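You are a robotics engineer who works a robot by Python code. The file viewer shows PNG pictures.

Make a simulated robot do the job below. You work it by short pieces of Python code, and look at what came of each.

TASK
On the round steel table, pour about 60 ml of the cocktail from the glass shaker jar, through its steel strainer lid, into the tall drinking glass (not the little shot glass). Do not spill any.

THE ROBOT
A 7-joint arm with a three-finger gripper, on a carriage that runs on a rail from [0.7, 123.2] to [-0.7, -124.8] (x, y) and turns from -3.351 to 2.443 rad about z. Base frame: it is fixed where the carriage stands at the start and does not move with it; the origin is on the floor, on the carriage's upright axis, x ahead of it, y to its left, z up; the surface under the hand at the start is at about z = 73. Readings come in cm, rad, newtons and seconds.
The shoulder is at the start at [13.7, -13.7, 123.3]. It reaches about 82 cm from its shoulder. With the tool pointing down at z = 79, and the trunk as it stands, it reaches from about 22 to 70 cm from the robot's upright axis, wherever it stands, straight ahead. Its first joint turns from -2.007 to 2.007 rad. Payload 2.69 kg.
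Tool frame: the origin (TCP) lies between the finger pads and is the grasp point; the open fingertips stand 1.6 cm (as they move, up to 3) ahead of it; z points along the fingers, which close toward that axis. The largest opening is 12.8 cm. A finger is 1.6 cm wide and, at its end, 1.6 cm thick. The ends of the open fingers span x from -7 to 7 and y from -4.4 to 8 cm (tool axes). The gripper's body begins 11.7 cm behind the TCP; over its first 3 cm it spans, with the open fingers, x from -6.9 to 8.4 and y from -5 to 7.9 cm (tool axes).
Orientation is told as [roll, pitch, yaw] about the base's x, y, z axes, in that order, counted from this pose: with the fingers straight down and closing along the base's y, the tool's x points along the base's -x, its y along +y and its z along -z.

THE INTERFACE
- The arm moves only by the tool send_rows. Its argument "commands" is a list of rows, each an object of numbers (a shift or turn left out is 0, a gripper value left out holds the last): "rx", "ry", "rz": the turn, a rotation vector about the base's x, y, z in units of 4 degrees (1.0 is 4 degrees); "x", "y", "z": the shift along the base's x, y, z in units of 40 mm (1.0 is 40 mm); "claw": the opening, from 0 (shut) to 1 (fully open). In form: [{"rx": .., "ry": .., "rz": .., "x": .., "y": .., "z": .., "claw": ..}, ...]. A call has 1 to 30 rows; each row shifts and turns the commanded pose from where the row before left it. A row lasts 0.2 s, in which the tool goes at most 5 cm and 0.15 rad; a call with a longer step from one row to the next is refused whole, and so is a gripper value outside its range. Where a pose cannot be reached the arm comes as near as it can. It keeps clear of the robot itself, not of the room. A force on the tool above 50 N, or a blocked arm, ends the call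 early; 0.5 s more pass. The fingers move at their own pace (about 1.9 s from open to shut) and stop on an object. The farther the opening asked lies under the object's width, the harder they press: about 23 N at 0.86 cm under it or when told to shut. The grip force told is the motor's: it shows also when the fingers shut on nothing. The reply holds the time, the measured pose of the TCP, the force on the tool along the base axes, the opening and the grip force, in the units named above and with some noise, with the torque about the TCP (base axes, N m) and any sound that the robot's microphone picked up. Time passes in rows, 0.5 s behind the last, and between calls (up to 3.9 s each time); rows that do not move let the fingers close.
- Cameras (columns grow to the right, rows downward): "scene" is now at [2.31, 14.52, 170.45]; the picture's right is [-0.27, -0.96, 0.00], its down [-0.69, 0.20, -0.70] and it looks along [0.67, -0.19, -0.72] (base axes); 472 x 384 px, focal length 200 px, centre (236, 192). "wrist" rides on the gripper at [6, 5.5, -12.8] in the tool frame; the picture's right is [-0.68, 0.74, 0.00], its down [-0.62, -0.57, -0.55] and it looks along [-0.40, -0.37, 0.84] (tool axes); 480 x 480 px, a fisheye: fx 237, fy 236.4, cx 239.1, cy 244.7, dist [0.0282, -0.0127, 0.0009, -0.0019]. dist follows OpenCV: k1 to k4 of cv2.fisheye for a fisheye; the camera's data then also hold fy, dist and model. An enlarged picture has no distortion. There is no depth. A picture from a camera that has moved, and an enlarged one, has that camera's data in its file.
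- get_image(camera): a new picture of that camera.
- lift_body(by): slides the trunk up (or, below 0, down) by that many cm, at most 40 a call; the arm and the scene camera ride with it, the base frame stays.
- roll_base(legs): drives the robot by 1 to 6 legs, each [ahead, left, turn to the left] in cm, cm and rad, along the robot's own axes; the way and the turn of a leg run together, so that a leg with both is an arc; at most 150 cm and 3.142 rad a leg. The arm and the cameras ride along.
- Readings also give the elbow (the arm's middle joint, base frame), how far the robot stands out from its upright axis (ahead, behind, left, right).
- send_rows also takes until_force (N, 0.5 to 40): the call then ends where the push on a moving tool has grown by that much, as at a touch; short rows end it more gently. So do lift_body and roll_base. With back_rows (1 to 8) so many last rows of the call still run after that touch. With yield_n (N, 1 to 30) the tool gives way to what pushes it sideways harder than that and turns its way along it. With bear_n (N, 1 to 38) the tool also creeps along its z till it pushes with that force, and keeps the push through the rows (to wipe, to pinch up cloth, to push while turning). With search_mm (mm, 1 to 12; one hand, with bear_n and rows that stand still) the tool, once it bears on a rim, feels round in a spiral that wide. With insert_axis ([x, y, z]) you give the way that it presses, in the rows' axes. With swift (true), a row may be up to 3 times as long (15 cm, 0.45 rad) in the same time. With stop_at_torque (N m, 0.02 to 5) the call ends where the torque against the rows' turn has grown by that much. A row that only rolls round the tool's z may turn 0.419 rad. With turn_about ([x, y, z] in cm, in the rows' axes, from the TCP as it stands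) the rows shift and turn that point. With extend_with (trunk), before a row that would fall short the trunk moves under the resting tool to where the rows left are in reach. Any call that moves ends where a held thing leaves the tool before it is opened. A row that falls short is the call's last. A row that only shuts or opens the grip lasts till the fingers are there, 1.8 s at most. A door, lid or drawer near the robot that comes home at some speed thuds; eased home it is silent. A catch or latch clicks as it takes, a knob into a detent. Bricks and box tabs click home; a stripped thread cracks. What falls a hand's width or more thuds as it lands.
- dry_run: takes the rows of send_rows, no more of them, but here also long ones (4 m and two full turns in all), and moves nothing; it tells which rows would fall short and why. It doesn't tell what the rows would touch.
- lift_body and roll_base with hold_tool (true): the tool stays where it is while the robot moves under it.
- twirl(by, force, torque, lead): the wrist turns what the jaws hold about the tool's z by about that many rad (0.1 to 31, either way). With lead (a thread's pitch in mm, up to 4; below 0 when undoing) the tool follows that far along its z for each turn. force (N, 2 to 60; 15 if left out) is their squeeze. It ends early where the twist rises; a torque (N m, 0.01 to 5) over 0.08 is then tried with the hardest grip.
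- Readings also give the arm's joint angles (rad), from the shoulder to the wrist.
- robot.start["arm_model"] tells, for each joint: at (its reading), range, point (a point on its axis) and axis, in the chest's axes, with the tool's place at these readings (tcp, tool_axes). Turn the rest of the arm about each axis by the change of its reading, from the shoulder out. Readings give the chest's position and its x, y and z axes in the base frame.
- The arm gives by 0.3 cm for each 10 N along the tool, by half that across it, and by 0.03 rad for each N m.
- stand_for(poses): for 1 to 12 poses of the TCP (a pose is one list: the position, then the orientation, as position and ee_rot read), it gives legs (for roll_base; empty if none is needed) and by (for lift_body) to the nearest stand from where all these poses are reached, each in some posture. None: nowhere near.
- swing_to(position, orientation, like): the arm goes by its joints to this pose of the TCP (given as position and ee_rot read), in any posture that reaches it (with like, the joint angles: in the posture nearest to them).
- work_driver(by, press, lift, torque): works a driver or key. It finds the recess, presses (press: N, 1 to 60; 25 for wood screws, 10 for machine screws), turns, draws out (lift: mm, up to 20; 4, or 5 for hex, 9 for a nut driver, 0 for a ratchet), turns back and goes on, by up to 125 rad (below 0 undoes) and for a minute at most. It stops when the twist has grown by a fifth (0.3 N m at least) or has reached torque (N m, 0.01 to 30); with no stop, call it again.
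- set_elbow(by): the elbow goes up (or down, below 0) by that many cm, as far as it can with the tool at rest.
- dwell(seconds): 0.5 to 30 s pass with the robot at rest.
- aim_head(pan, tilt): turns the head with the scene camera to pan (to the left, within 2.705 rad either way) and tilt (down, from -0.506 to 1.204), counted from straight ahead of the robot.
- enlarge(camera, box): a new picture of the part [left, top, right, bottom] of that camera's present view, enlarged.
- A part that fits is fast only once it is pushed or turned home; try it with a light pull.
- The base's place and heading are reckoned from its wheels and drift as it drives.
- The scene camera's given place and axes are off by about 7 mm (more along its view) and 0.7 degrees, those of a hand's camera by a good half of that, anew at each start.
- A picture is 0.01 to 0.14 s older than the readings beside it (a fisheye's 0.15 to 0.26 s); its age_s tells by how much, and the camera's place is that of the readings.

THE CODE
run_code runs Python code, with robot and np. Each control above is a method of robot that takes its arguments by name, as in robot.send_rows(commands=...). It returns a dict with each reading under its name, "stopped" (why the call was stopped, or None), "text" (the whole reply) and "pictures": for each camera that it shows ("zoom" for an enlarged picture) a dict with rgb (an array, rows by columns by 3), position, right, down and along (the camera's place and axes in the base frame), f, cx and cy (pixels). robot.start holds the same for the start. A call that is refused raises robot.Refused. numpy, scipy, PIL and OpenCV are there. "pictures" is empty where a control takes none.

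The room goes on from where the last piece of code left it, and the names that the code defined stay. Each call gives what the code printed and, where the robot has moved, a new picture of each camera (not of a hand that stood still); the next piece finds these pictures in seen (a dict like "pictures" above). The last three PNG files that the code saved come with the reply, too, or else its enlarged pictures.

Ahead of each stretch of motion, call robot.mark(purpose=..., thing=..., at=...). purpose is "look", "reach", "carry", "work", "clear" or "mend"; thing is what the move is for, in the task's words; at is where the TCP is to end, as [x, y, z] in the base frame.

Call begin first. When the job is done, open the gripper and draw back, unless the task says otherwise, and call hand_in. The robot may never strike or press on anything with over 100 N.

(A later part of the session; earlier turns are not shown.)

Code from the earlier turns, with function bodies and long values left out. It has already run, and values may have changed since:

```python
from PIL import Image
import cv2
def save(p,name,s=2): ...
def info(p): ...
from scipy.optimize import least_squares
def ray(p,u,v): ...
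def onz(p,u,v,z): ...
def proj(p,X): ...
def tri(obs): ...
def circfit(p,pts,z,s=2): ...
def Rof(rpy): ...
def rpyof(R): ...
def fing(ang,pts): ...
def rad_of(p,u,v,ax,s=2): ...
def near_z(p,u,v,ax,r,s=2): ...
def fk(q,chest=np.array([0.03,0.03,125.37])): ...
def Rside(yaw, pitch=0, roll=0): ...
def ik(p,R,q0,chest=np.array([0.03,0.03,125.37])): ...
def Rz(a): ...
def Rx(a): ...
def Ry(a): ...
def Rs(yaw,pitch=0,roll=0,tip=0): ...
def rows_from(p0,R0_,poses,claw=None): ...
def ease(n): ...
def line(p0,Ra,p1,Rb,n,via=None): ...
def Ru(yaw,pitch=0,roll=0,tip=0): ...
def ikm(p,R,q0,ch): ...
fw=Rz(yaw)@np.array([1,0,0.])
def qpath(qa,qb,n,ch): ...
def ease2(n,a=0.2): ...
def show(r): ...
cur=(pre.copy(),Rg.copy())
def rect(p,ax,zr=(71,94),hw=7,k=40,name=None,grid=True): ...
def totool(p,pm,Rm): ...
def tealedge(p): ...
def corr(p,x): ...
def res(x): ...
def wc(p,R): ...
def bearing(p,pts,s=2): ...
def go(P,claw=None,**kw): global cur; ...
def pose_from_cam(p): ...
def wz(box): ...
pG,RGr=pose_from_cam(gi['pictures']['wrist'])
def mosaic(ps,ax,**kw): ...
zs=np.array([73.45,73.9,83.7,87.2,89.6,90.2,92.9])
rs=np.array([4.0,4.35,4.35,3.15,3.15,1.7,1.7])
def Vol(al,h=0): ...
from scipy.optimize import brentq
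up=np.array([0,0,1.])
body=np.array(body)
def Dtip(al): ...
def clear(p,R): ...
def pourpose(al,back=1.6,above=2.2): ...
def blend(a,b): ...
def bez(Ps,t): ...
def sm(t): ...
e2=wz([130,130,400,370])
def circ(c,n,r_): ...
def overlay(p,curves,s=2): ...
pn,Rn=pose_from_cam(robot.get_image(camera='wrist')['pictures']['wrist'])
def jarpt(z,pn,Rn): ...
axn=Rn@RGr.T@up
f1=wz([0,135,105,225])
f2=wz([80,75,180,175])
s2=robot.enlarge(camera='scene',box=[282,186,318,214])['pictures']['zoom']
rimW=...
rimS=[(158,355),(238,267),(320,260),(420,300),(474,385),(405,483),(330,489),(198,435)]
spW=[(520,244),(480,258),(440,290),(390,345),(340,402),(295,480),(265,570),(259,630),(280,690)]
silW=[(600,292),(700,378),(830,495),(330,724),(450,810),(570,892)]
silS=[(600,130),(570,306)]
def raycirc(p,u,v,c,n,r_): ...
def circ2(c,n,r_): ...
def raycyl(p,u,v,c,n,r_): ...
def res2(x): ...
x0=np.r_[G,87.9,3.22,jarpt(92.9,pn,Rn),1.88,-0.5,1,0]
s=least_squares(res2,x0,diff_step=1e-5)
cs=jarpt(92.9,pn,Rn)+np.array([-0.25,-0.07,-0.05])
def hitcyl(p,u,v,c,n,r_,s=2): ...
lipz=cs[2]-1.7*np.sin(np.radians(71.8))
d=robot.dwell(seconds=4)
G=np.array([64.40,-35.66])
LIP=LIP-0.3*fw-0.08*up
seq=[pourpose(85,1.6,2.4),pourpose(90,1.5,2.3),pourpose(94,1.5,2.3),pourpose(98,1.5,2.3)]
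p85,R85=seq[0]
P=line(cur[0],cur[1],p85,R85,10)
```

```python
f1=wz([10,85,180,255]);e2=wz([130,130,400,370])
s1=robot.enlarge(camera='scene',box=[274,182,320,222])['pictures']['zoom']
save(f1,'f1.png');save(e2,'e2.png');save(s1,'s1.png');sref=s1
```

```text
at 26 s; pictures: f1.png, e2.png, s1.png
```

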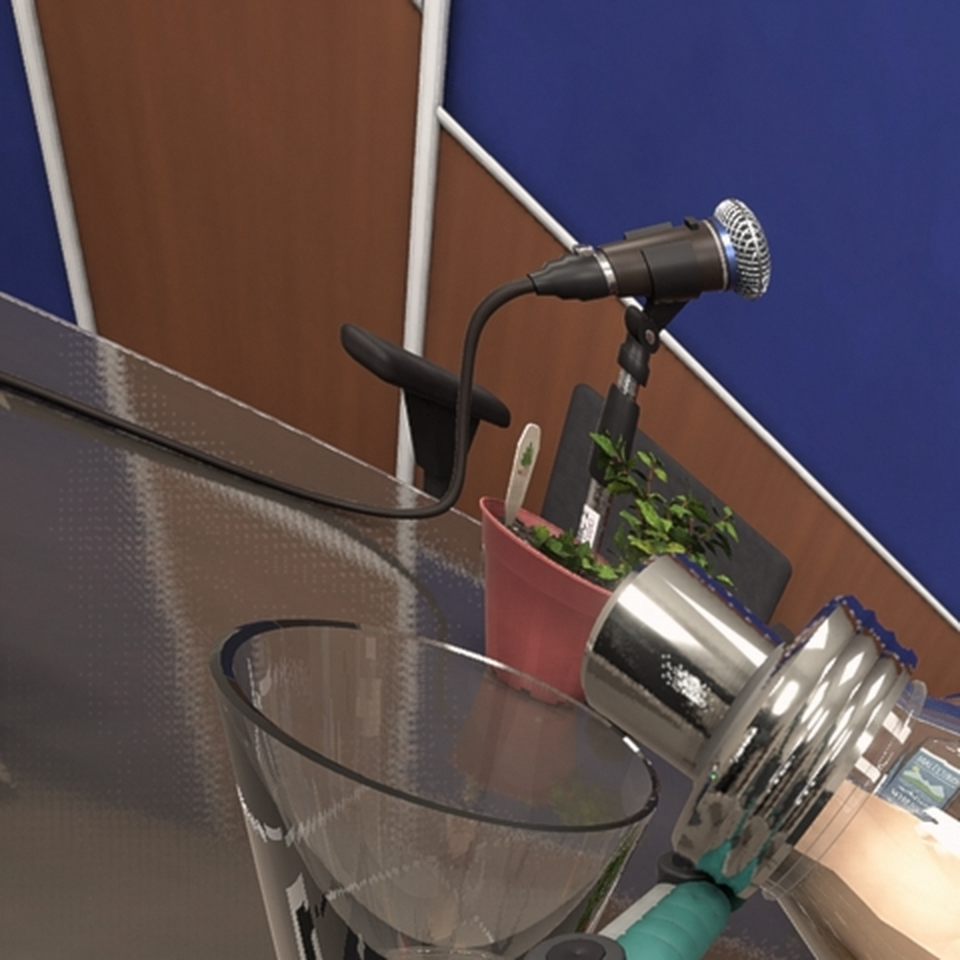

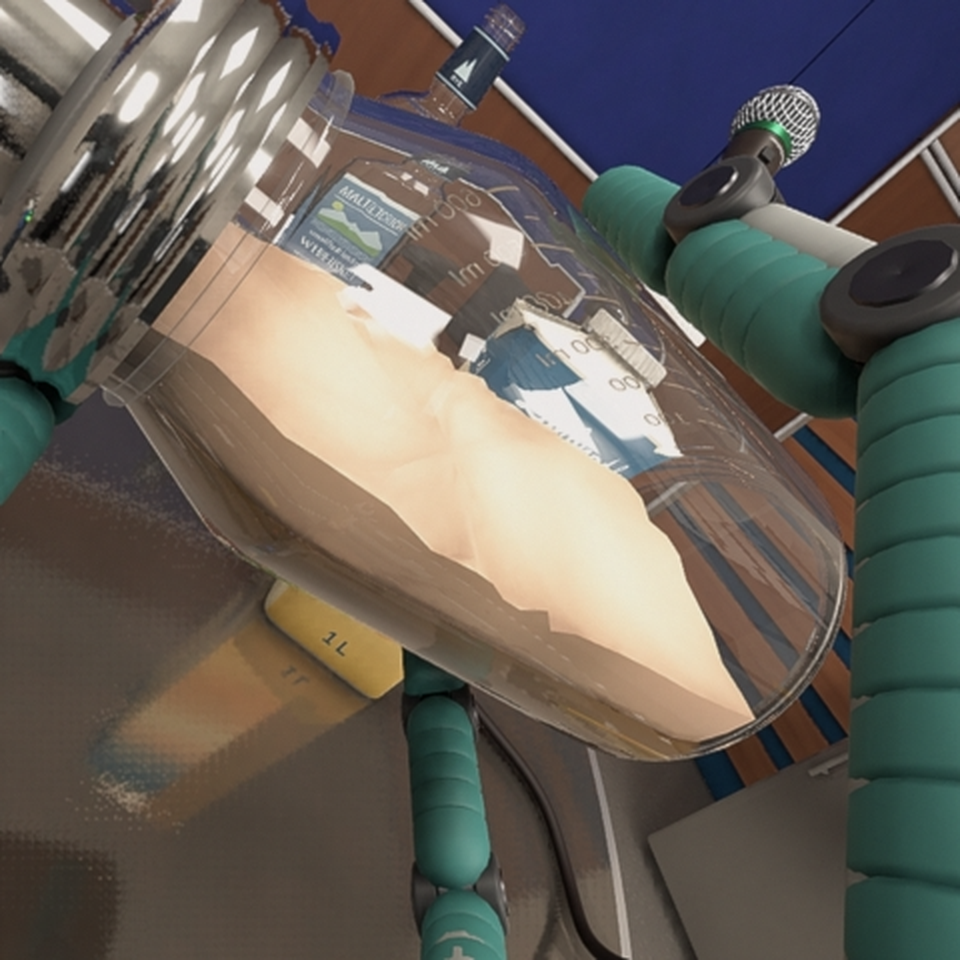

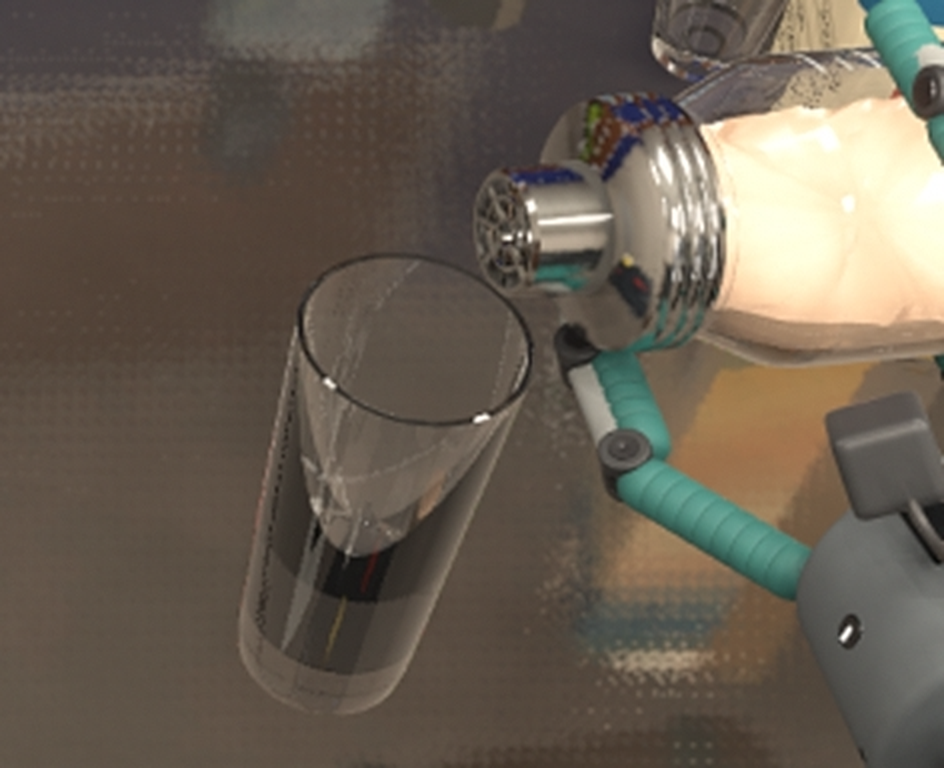

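```python
SOFF=s.x[8:11].copy()
def sz(box):
    p=dict(robot.enlarge(camera='scene',box=box)['pictures']['zoom']);p['position']=p['position']+SOFF;return p
pn,Rn=pose_from_cam(robot.get_image(camera='wrist')['pictures']['wrist'])
sp=jarpt(92.85,pn,Rn)-0.3*fw;s1c=dict(s1);s1c['position']=s1['position']+SOFF
print('spout px',proj(s1c,sp)*2,'rim centre px',proj(s1c,np.r_[G,87.9])*2,sp)
log=[]
def snap(r):
    a=wz([5,110,150,330]);b=sz([274,182,320,222])
    log.append((r['time_s'],a,b,r.get('mean force'),r['wrist_force'],r['moment']))
def sheet(L,name):
    top=np.hstack([cv2.resize(l[1]['rgb'],(400,400)) for l in L]);bot=np.hstack([cv2.resize(l[2]['rgb'][60:380,90:330],(400,533)) for l in L])
    Image.fromarray(np.vstack([top,bot])).save(name)
pa,Ra=pourpose(90.4,1.35,2.2);print(clear(pa,Ra))
r=go(line(cur[0],cur[1],pa,Ra,4),0.8);snap(r)
for i in range(3):
    r=robot.dwell(seconds=0.7);snap(r)
print([(l[0],l[3],l[5]) for l in log]);sheet(log,'sheet.png')
```

```text
spout px [[504.374 236.947]] rim centre px [[416.595 338.612]] [ 64.373 -37.51   91.647]
(0.47, 3.0, 11.6)
{'stopped': None, 'time_s': 27.1, 'position': [64.07, -47.57, 90.36], 'ee_rot': [1.57, 0.069, -1.74], 'wrist_force': [0.8, -0.8, -7.1], 'moment': [0.12, -0.04, -0.03], 'finger_gap': 11.9, 'finger_force': 23.2, 'joint angles': [0.616, 0.471, 2.021, 0.653, 1.719, 1.536, -1.573], 'chest position': [-0.03, -0.1, 125.26]}
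err [-0.042 -0.122 -0.005] [0.065 0.07  0.308]
[(27.1, None, [0.12, -0.04, -0.03]), (27.8, [-0.18, -0.44, -7.17], [0.1, -0.05, -0.01]), (28.5, [0.2, 0.06, -6.84], [0.12, -0.06, -0.02]), (29.2, [-0.04, -0.16, -6.56], [0.07, -0.01, -0.02])]
at 29 s; pictures: scene, wrist, sheet.png
```

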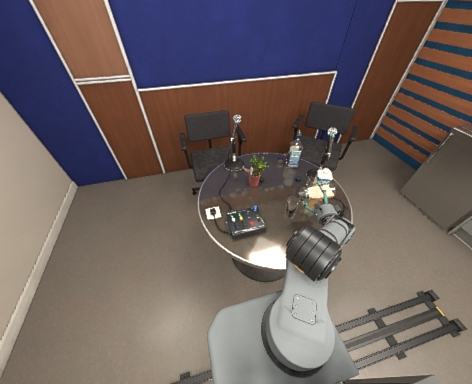

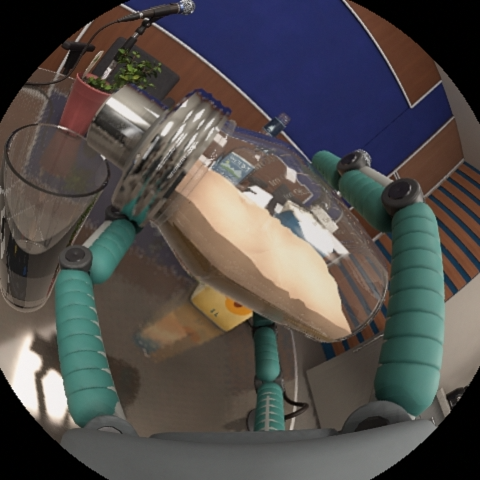

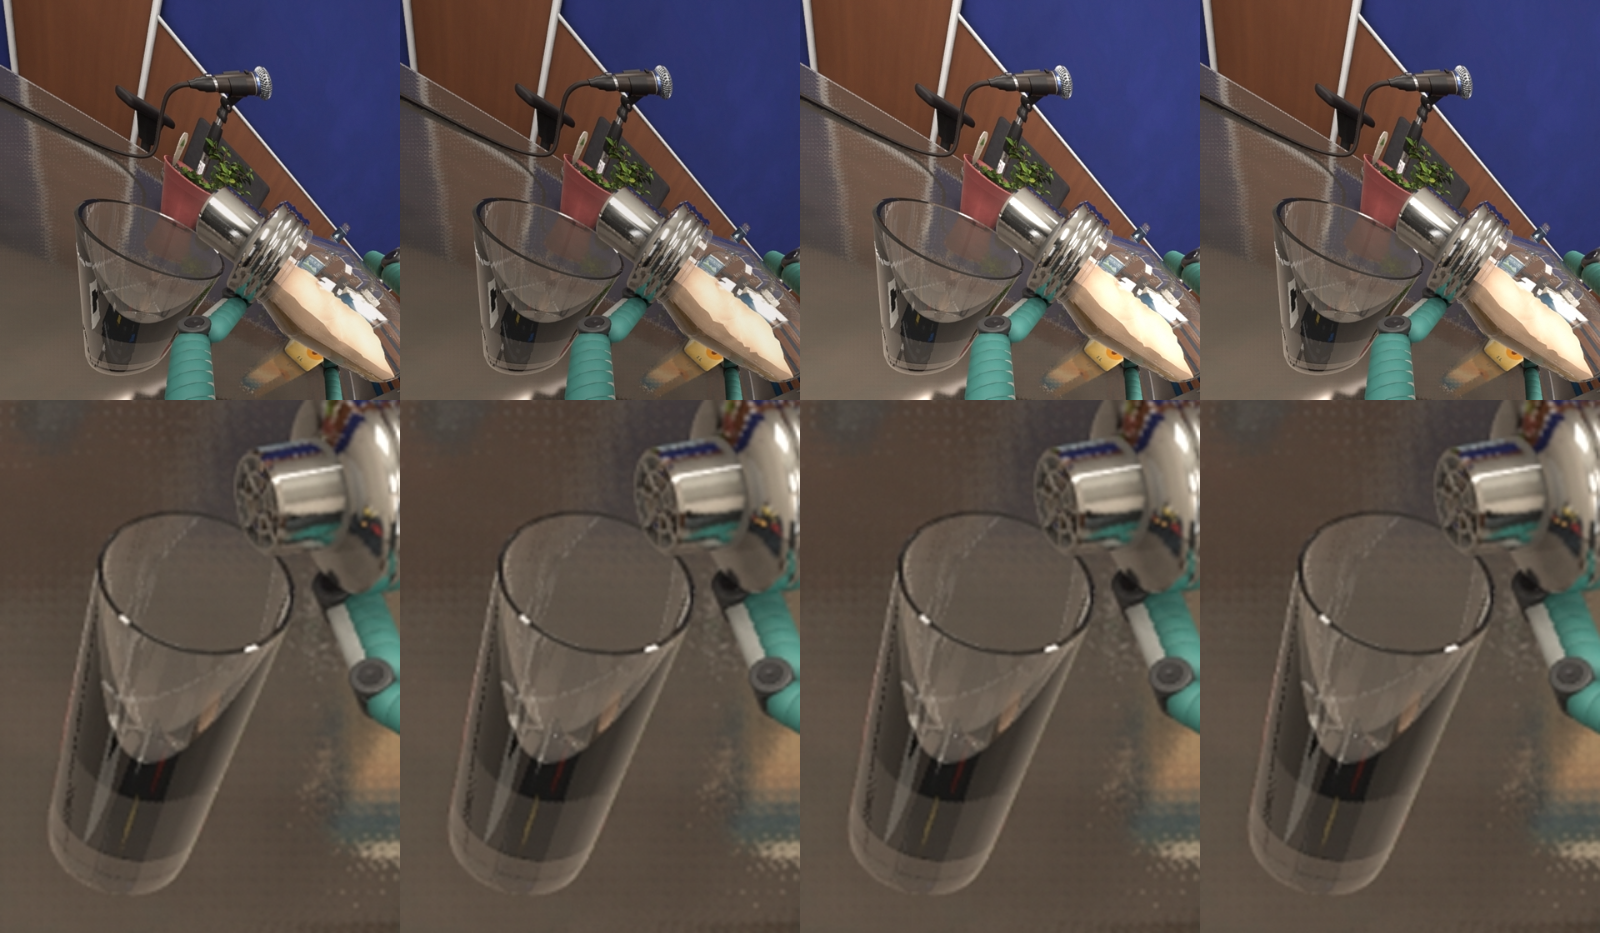

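```python
ref=sz([274,182,320,222])
hull=cv2.convexHull(np.vstack([proj(ref,circ(np.r_[G,87.9],up,2.6)),proj(ref,circ(np.r_[G,74.5],up,2.4))]).astype(np.int32))
mask=np.zeros(ref['rgb'].shape[:2],np.uint8);cv2.fillConvexPoly(mask,hull,1);mask[:150]=0
def warm(p):
    a=cv2.GaussianBlur(p['rgb'].astype(np.float32),(0,0),1.0);return (a[...,0]-a[...,2])
def changed(p): return int(((warm(p)-warm(ref)>16)&(mask>0)).sum())
print([changed(l[2]) for l in log])
al=90.4;log=[]
while al<95:
    al+=0.9
    r=go(line(cur[0],cur[1],*pourpose(al,1.35,2.2),2),0.8);snap(r)
    c=changed(log[-1][2]);print('al',al,c)
    if c>25: break
print([(l[0],l[3],l[5]) for l in log]);sheet(log[-4:],'sheet.png')
```

```text
[0, 0, 0, 0]
{'stopped': None, 'time_s': 29.9, 'position': [63.97, -47.52, 90.56], 'ee_rot': [1.575, 0.048, -1.742], 'wrist_force': [-0.2, 0.6, -7.0], 'moment': [0.09, -0.08, 0.03], 'finger_gap': 11.9, 'finger_force': 22.6, 'joint angles': [0.611, 0.478, 2.021, 0.651, 1.717, 1.543, -1.592], 'chest position': [-0.02, -0.1, 125.26]}
err [-0.143 -0.077  0.032] [-0.273 -0.082  0.177]
al 91.30000000000001 0
{'stopped': None, 'time_s': 30.6, 'position': [64.06, -47.62, 90.64], 'ee_rot': [1.573, 0.033, -1.744], 'wrist_force': [0.3, 0.6, -6.7], 'moment': [0.11, -0.03, 0.0], 'finger_gap': 11.9, 'finger_force': 23.4, 'joint angles': [0.6, 0.492, 2.011, 0.661, 1.714, 1.545, -1.609], 'chest position': [-0.02, -0.09, 125.26]}
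err [-0.053 -0.185 -0.052] [-0.203  0.102  0.068]
al 92.20000000000002 0
{'stopped': None, 'time_s': 31.3, 'position': [64.16, -47.63, 90.76], 'ee_rot': [1.571, 0.024, -1.742], 'wrist_force': [0.3, -0.4, -7.3], 'moment': [0.1, -0.05, 0.0], 'finger_gap': 11.9, 'finger_force': 23.3, 'joint angles': [0.592, 0.504, 2.002, 0.674, 1.712, 1.545, -1.618], 'chest position': [-0.02, -0.09, 125.26]}
err [ 0.046 -0.206 -0.095] [0.205 0.226 0.184]
al 93.10000000000002 0
{'stopped': None, 'time_s': 32.2, 'position': [64.09, -47.5, 90.97], 'ee_rot': [1.575, 0.007, -1.74], 'wrist_force': [-0.8, 0.0, -6.4], 'moment': [0.05, -0.03, 0.0], 'finger_gap': 11.9, 'finger_force': 23.5, 'joint angles': [0.581, 0.518, 1.998, 0.681, 1.705, 1.552, -1.642], 'chest position': [-0.02, -0.11, 125.26]}
err [-0.025 -0.089 -0.049] [0.103 0.091 0.292]
al 94.00000000000003 0
{'stopped': None, 'time_s': 33.0, 'position': [64.14, -47.55, 91.19], 'ee_rot': [1.572, -0.009, -1.743], 'wrist_force': [-0.7, 0.5, -6.9], 'moment': [0.05, -0.03, 0.01], 'finger_gap': 11.9, 'finger_force': 22.9, 'joint angles': [0.567, 0.536, 1.984, 0.698, 1.702, 1.553, -1.658], 'chest position': [-0.02, -0.1, 125.26]}
err [ 0.023 -0.155  0.009] [0.126 0.341 0.116]
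al 94.90000000000003 0
{'stopped': None, 'time_s': 33.7, 'position': [64.34, -47.46, 91.26], 'ee_rot': [1.574, -0.023, -1.742], 'wrist_force': [-1.0, 0.1, -6.8], 'moment': [0.06, -0.04, 0.02], 'finger_gap': 11.9, 'finger_force': 22.9, 'joint angles': [0.564, 0.541, 1.986, 0.695, 1.7, 1.559, -1.674], 'chest position': [-0.01, -0.09, 125.26]}
err [ 0.222 -0.083 -0.084] [0.213 0.289 0.17 ]
al 95.80000000000004 0
[(29.9, None, [0.09, -0.08, 0.03]), (30.6, None, [0.11, -0.03, 0.0]), (31.3, None, [0.1, -0.05, 0.0]), (32.2, None, [0.05, -0.03, 0.0]), (33.0, None, [0.05, -0.03, 0.01]), (33.7, None, [0.06, -0.04, 0.02])]
at 34 s; pictures: scene, wrist, sheet.png
```

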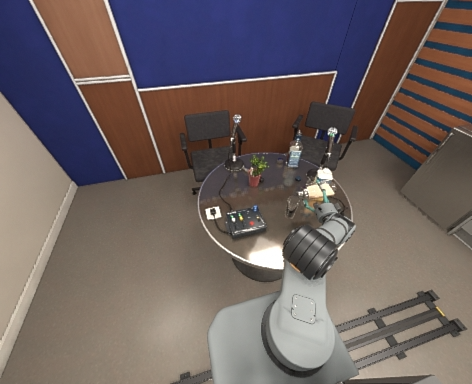

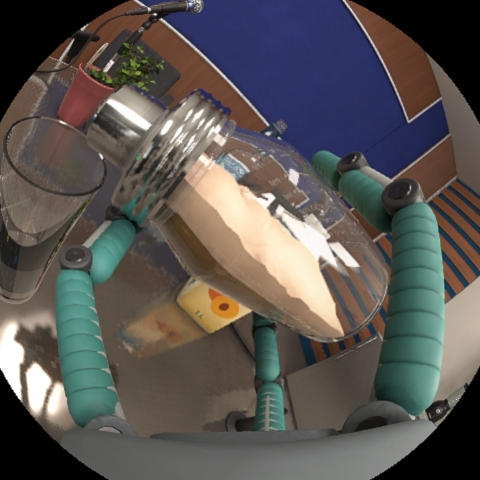

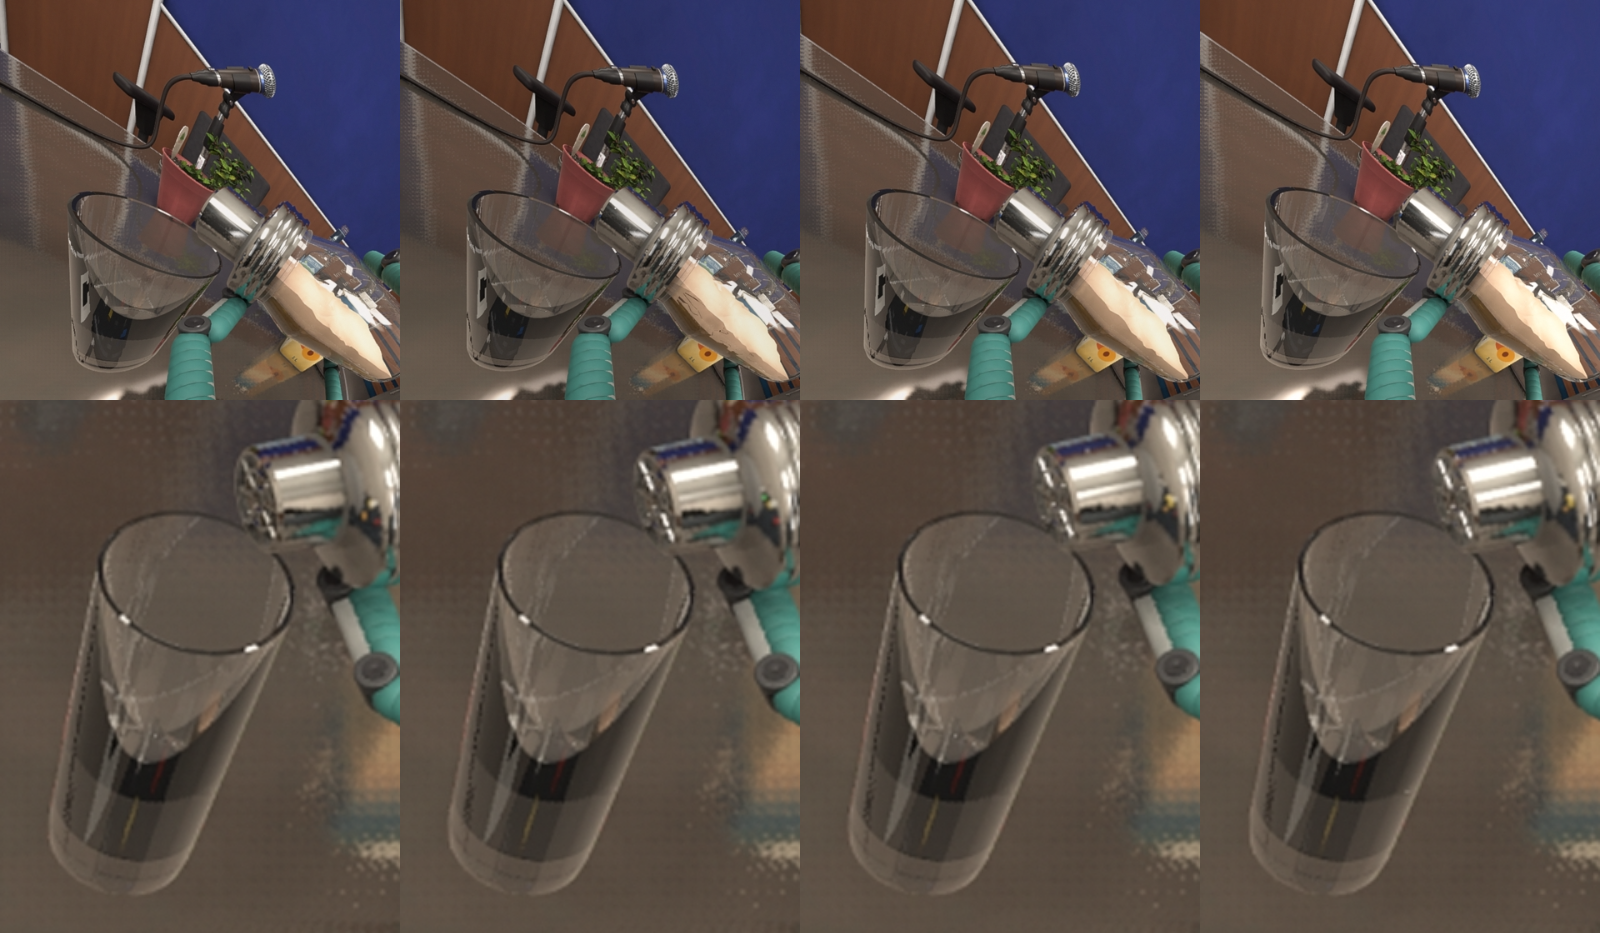

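```python
e2=wz([130,130,400,370]);save(e2,'e2.png')
s3=sz([294,184,322,206]);save(s3,'s3.png')
e3=wz([40,90,220,330]);save(e3,'e3.png')
```

```text
at 34 s; pictures: e2.png, s3.png, e3.png
```

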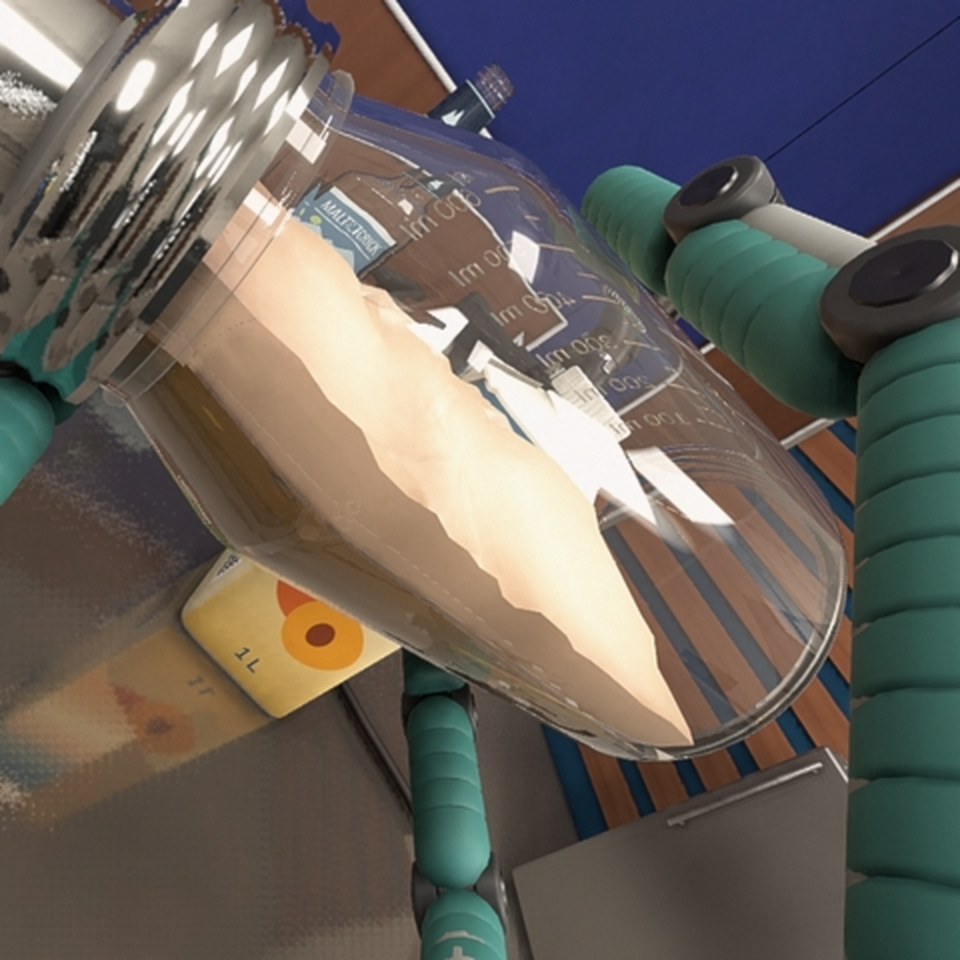

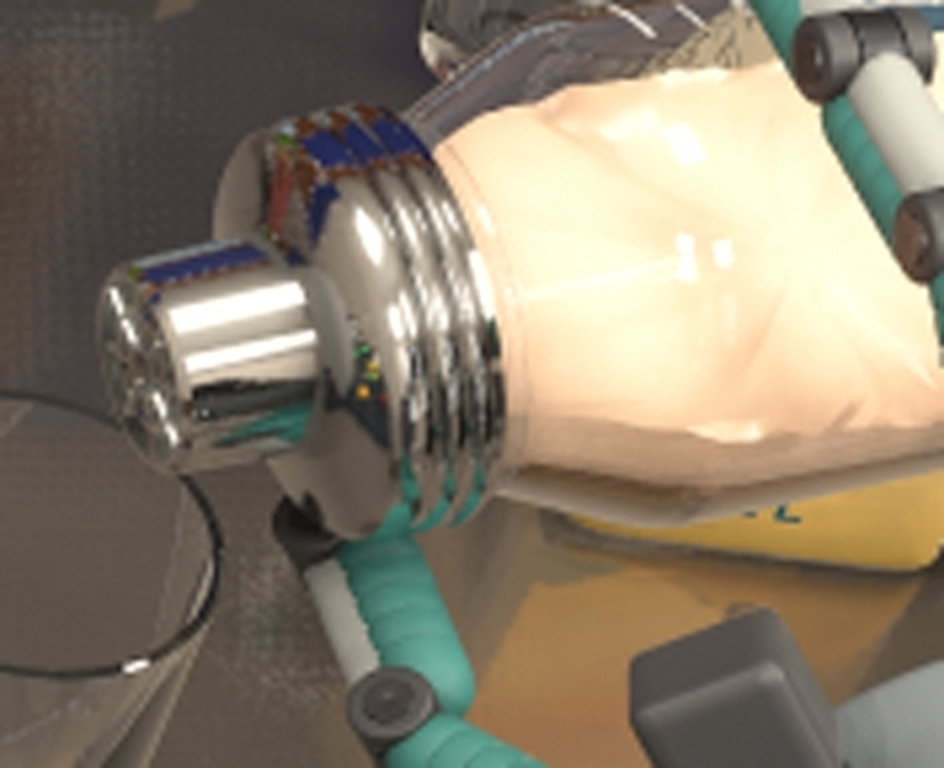

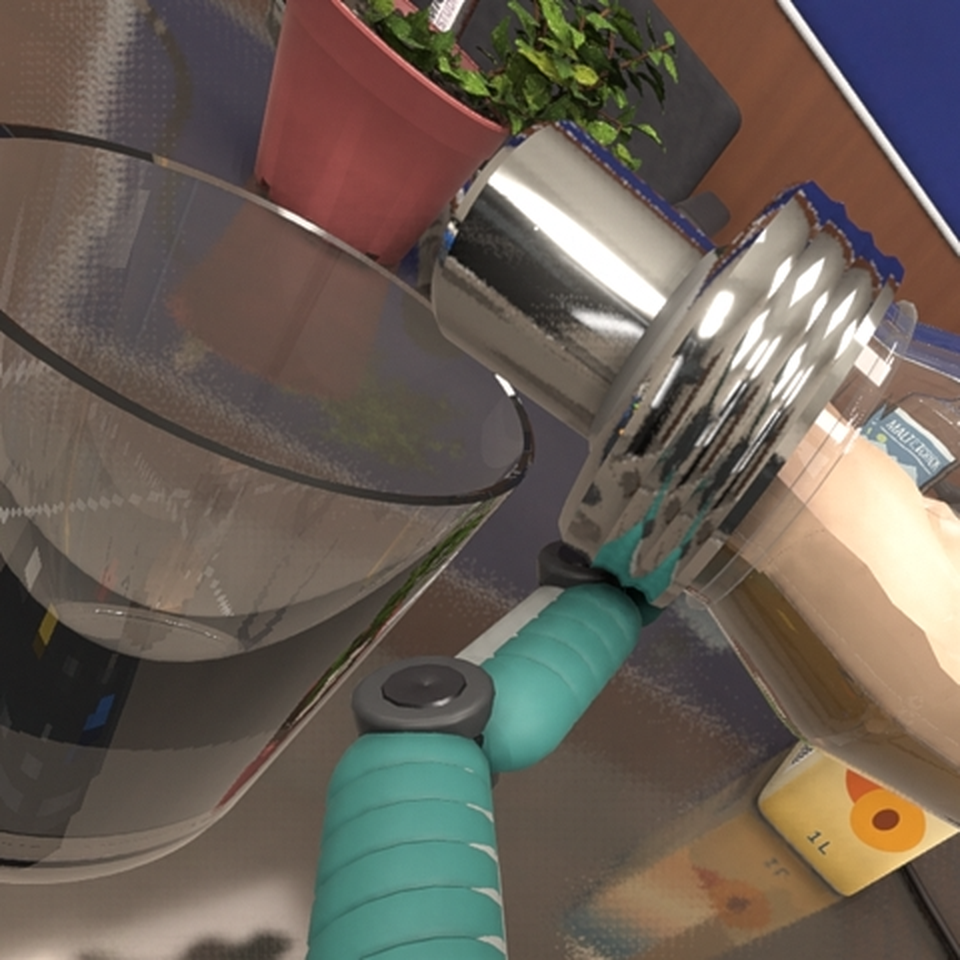

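```python
pn,Rn=pose_from_cam(robot.get_image(camera='wrist')['pictures']['wrist'])
axn=Rn@RGr.T@up;tl=np.degrees(np.arccos(axn[2]));cs=jarpt(92.85,pn,Rn)-0.25*fw;print(tl,cs)
def hitprof(p,u,v,c,n,s=2):
    o,d=ray(p,u/s,v/s);t=np.linspace(3,30,5400)[:,None];X=o+t*d;q=X-c;h=q@n;rad=np.linalg.norm(q-h[:,None]*n,axis=1)
    i=np.argmax((rad<np.interp(h+92.9,zs,rs))&(h+92.9>73.45));return X[i],h[i]+92.9
for uv in [(178,358),(240,440),(300,508),(350,555),(420,610),(500,670)]:
    X,h=hitprof(e2,*uv,cs,axn);print(uv,round(h,1),'level-axis %.2f'%(X[2]-cs[2]),round(Vol(tl,X[2]-(cs[2]-1.7*np.sin(np.radians(tl))))))
for al_ in (96,98,100,102,104,106,110):
    print(al_,'level-axis at 235/175: %.2f %.2f'%tuple(brentq(lambda h:Vol(al_,h)-V,-12,8)-1.7*np.sin(np.radians(al_)) for V in (235,175)),clear(*pourpose(al_,1.45,1.0)))
```

```text
95.5499389349514 [ 64.598 -36.99   91.419]
(178, 358) 87.5 level-axis -0.15 267
(240, 440) 86.1 level-axis -0.40 234
(300, 508) 84.7 level-axis -0.44 228
(350, 555) 83.7 level-axis -0.33 242
(420, 610) 81.8 level-axis -0.42 232
(500, 670) 79.2 level-axis -0.49 221
96 level-axis at 235/175: -0.31 -0.77 (0.85, 3.0, 11.6)
98 level-axis at 235/175: 0.07 -0.39 (0.85, 3.1, 11.7)
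100 level-axis at 235/175: 0.44 -0.02 (0.85, 3.2, 11.9)
102 level-axis at 235/175: 0.81 0.34 (0.84, 3.2, 12.0)
104 level-axis at 235/175: 1.18 0.69 (0.84, 3.3, 12.1)
106 level-axis at 235/175: 1.54 1.04 (0.84, 3.4, 12.2)
110 level-axis at 235/175: 2.25 1.68 (0.84, 3.7, 12.5)
at 34 s; pictures: none, as the robot has not moved
```

```python
log=[];ab=2.2
while al<103:
    al+=1.0;ab=max(1.2,ab-0.5)
    r=go(line(cur[0],cur[1],*pourpose(al,1.45,ab),2),0.8);snap(r)
    c=changed(log[-1][2]);print('al',al,c)
    if c>25: break
print([(l[0],l[3],l[5]) for l in log]);sheet(log[-4:],'sheet.png')
```

```text
{'stopped': None, 'time_s': 34.6, 'position': [64.18, -47.67, 90.99], 'ee_rot': [1.583, -0.04, -1.741], 'wrist_force': [-0.7, 0.5, -7.0], 'moment': [0.07, -0.04, 0.0], 'finger_gap': 11.9, 'finger_force': 22.9, 'joint angles': [0.592, 0.504, 2.018, 0.641, 1.709, 1.548, -1.672], 'chest position': [-0.02, -0.12, 125.26]}
err [ 0.068 -0.216 -0.035] [ 0.161 -0.137  0.243]
al 96.80000000000004 0
{'stopped': None, 'time_s': 36.1, 'position': [64.11, -47.61, 90.82], 'ee_rot': [1.582, -0.062, -1.743], 'wrist_force': [0.3, -0.6, -6.8], 'moment': [0.04, 0.0, 0.01], 'finger_gap': 11.9, 'finger_force': 22.8, 'joint angles': [0.593, 0.503, 2.026, 0.628, 1.71, 1.541, -1.686], 'chest position': [-0.02, -0.09, 125.26]}
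err [-0.004 -0.183  0.116] [-0.074  0.051  0.126]
al 97.80000000000004 0
{'stopped': None, 'time_s': 36.6, 'position': [64.09, -47.47, 90.86], 'ee_rot': [1.58, -0.076, -1.743], 'wrist_force': [-0.3, 0.1, -7.1], 'moment': [0.08, -0.04, -0.01], 'finger_gap': 11.9, 'finger_force': 23.2, 'joint angles': [0.571, 0.534, 2.012, 0.656, 1.7, 1.552, -1.714], 'chest position': [-0.02, -0.08, 125.26]}
err [-0.026 -0.072 -0.024] [0.152 0.215 0.116]
al 98.80000000000004 0
{'stopped': None, 'time_s': 37.5, 'position': [64.15, -47.43, 91.08], 'ee_rot': [1.584, -0.093, -1.742], 'wrist_force': [-0.5, -0.5, -7.1], 'moment': [0.03, -0.03, 0.03], 'finger_gap': 11.9, 'finger_force': 22.5, 'joint angles': [0.567, 0.538, 2.014, 0.649, 1.7, 1.555, -1.728], 'chest position': [-0.01, -0.11, 125.26]}
err [ 0.031 -0.065  0.017] [0.149 0.072 0.19 ]
al 99.80000000000004 472
[(34.6, None, [0.07, -0.04, 0.0]), (36.1, None, [0.04, 0.0, 0.01]), (36.6, None, [0.08, -0.04, -0.01]), (37.5, None, [0.03, -0.03, 0.03])]
at 37 s; pictures: scene, wrist, sheet.png
```

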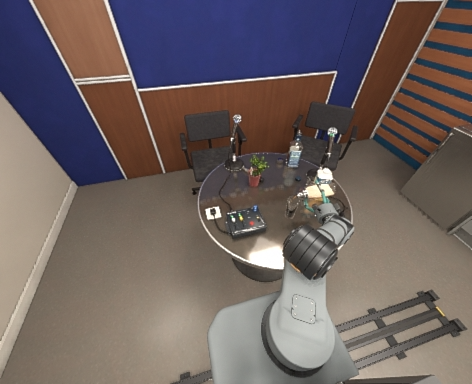

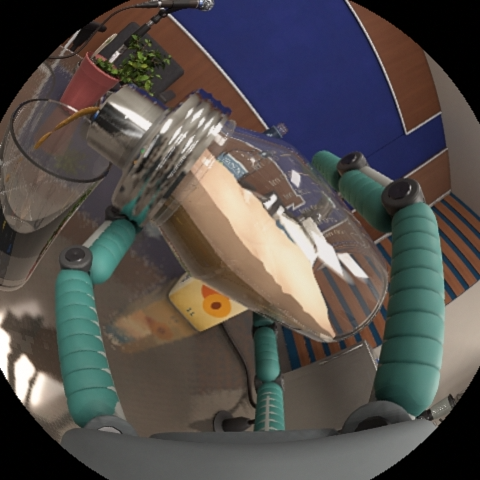

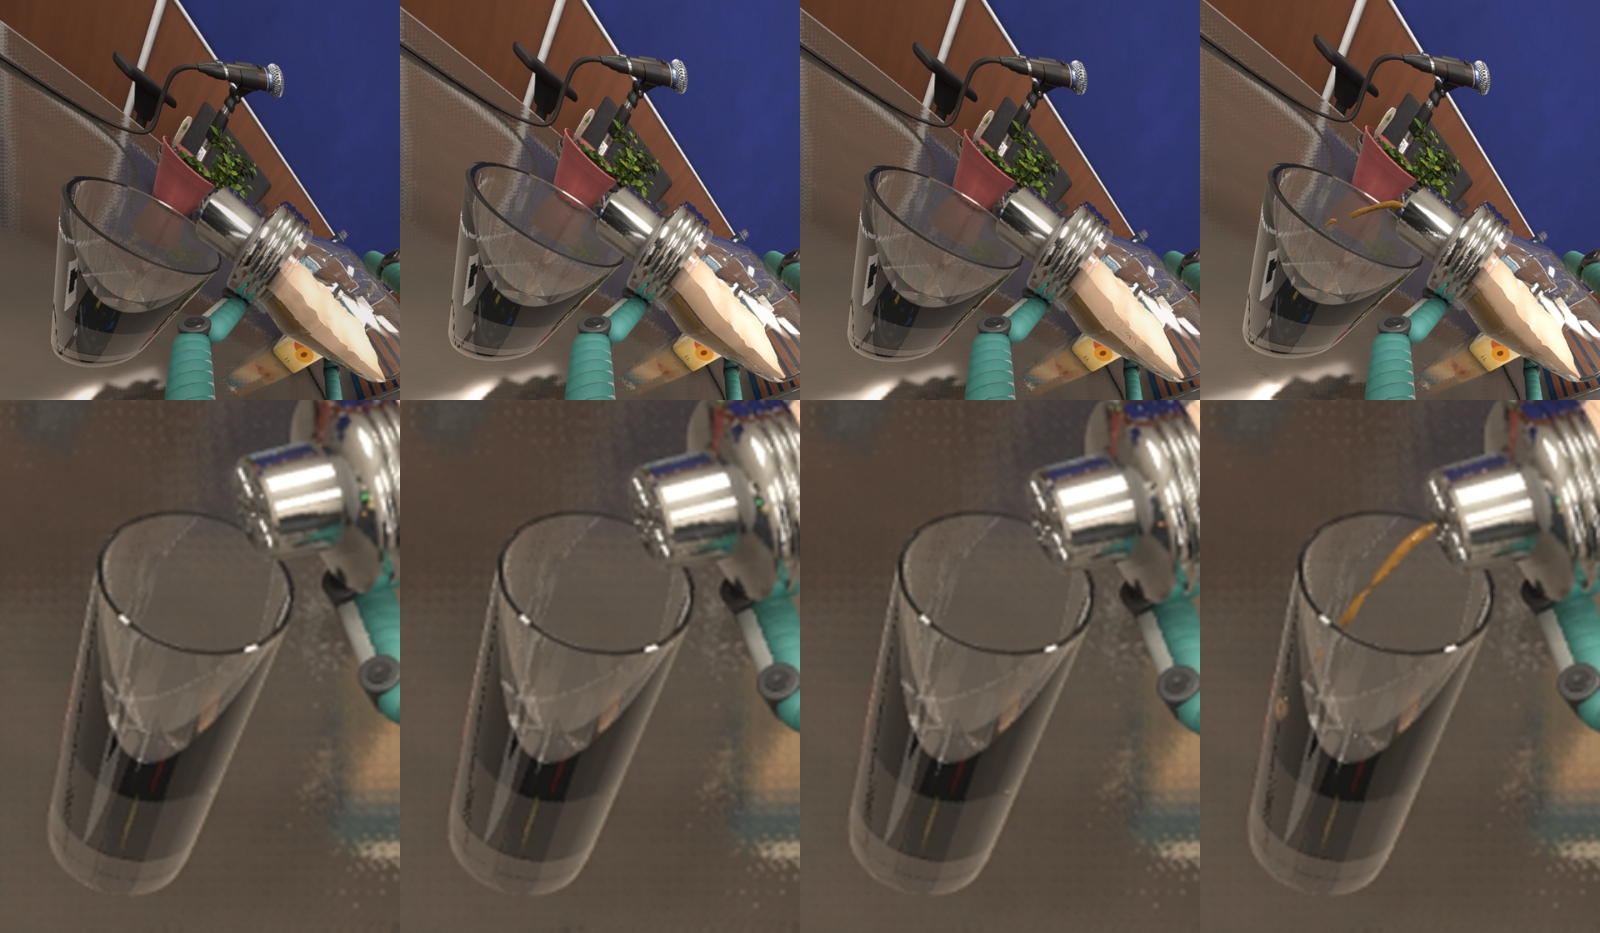

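```python
e3=wz([0,80,140,300]);save(e3,'e3.png');s1=sz([274,182,320,222]);save(s1,'s1.png')
print(robot.get_image(camera='scene')['text'])
```

```text
taken
at 40 s; pictures: e3.png, s1.png
```

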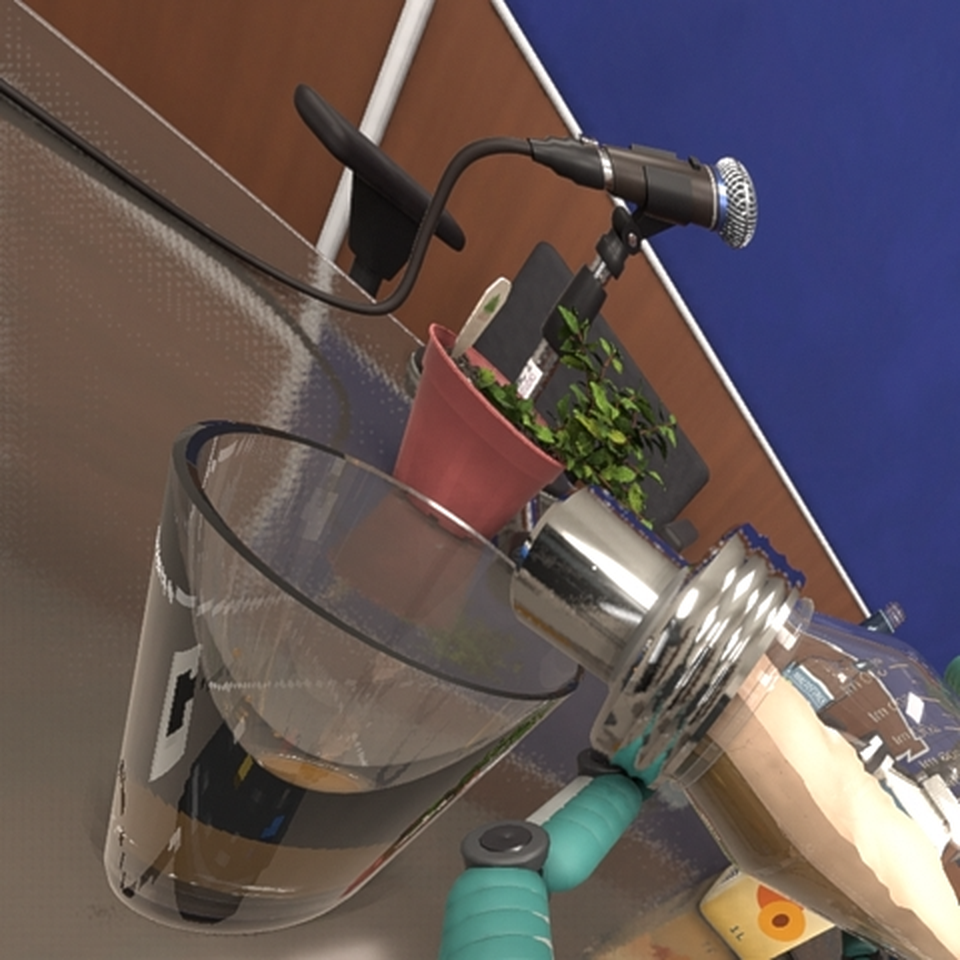

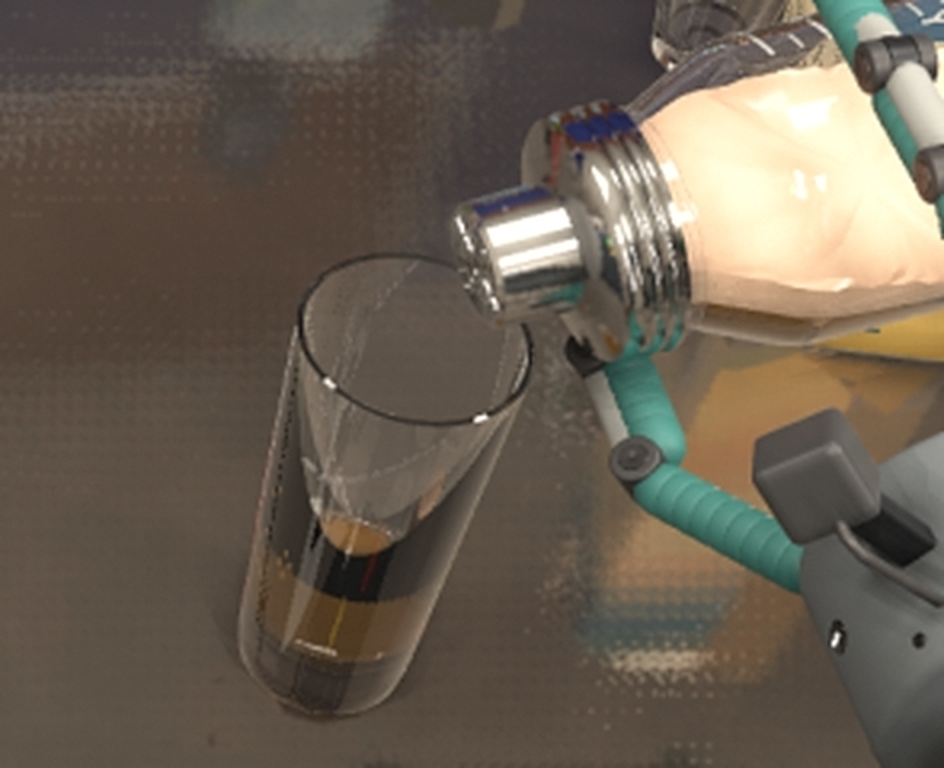

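```python
e4=wz([0,215,75,310]);save(e4,'e4.png');s4=sz([278,202,302,224]);save(s4,'s4.png')
def rectw(p,zr=(71,84),hw=4,k=60):
    # map onto the glass's near inner wall height scale
    v=G-p['position'][:2];v/=np.linalg.norm(v);return rect(p,G-2.55*v,zr=zr,hw=hw,k=k)
Image.fromarray(np.hstack([rectw(ref),rectw(s1),rectw(e4)])).save('rect.png')
```

```text
at 40 s; pictures: e4.png, s4.png, rect.png
```

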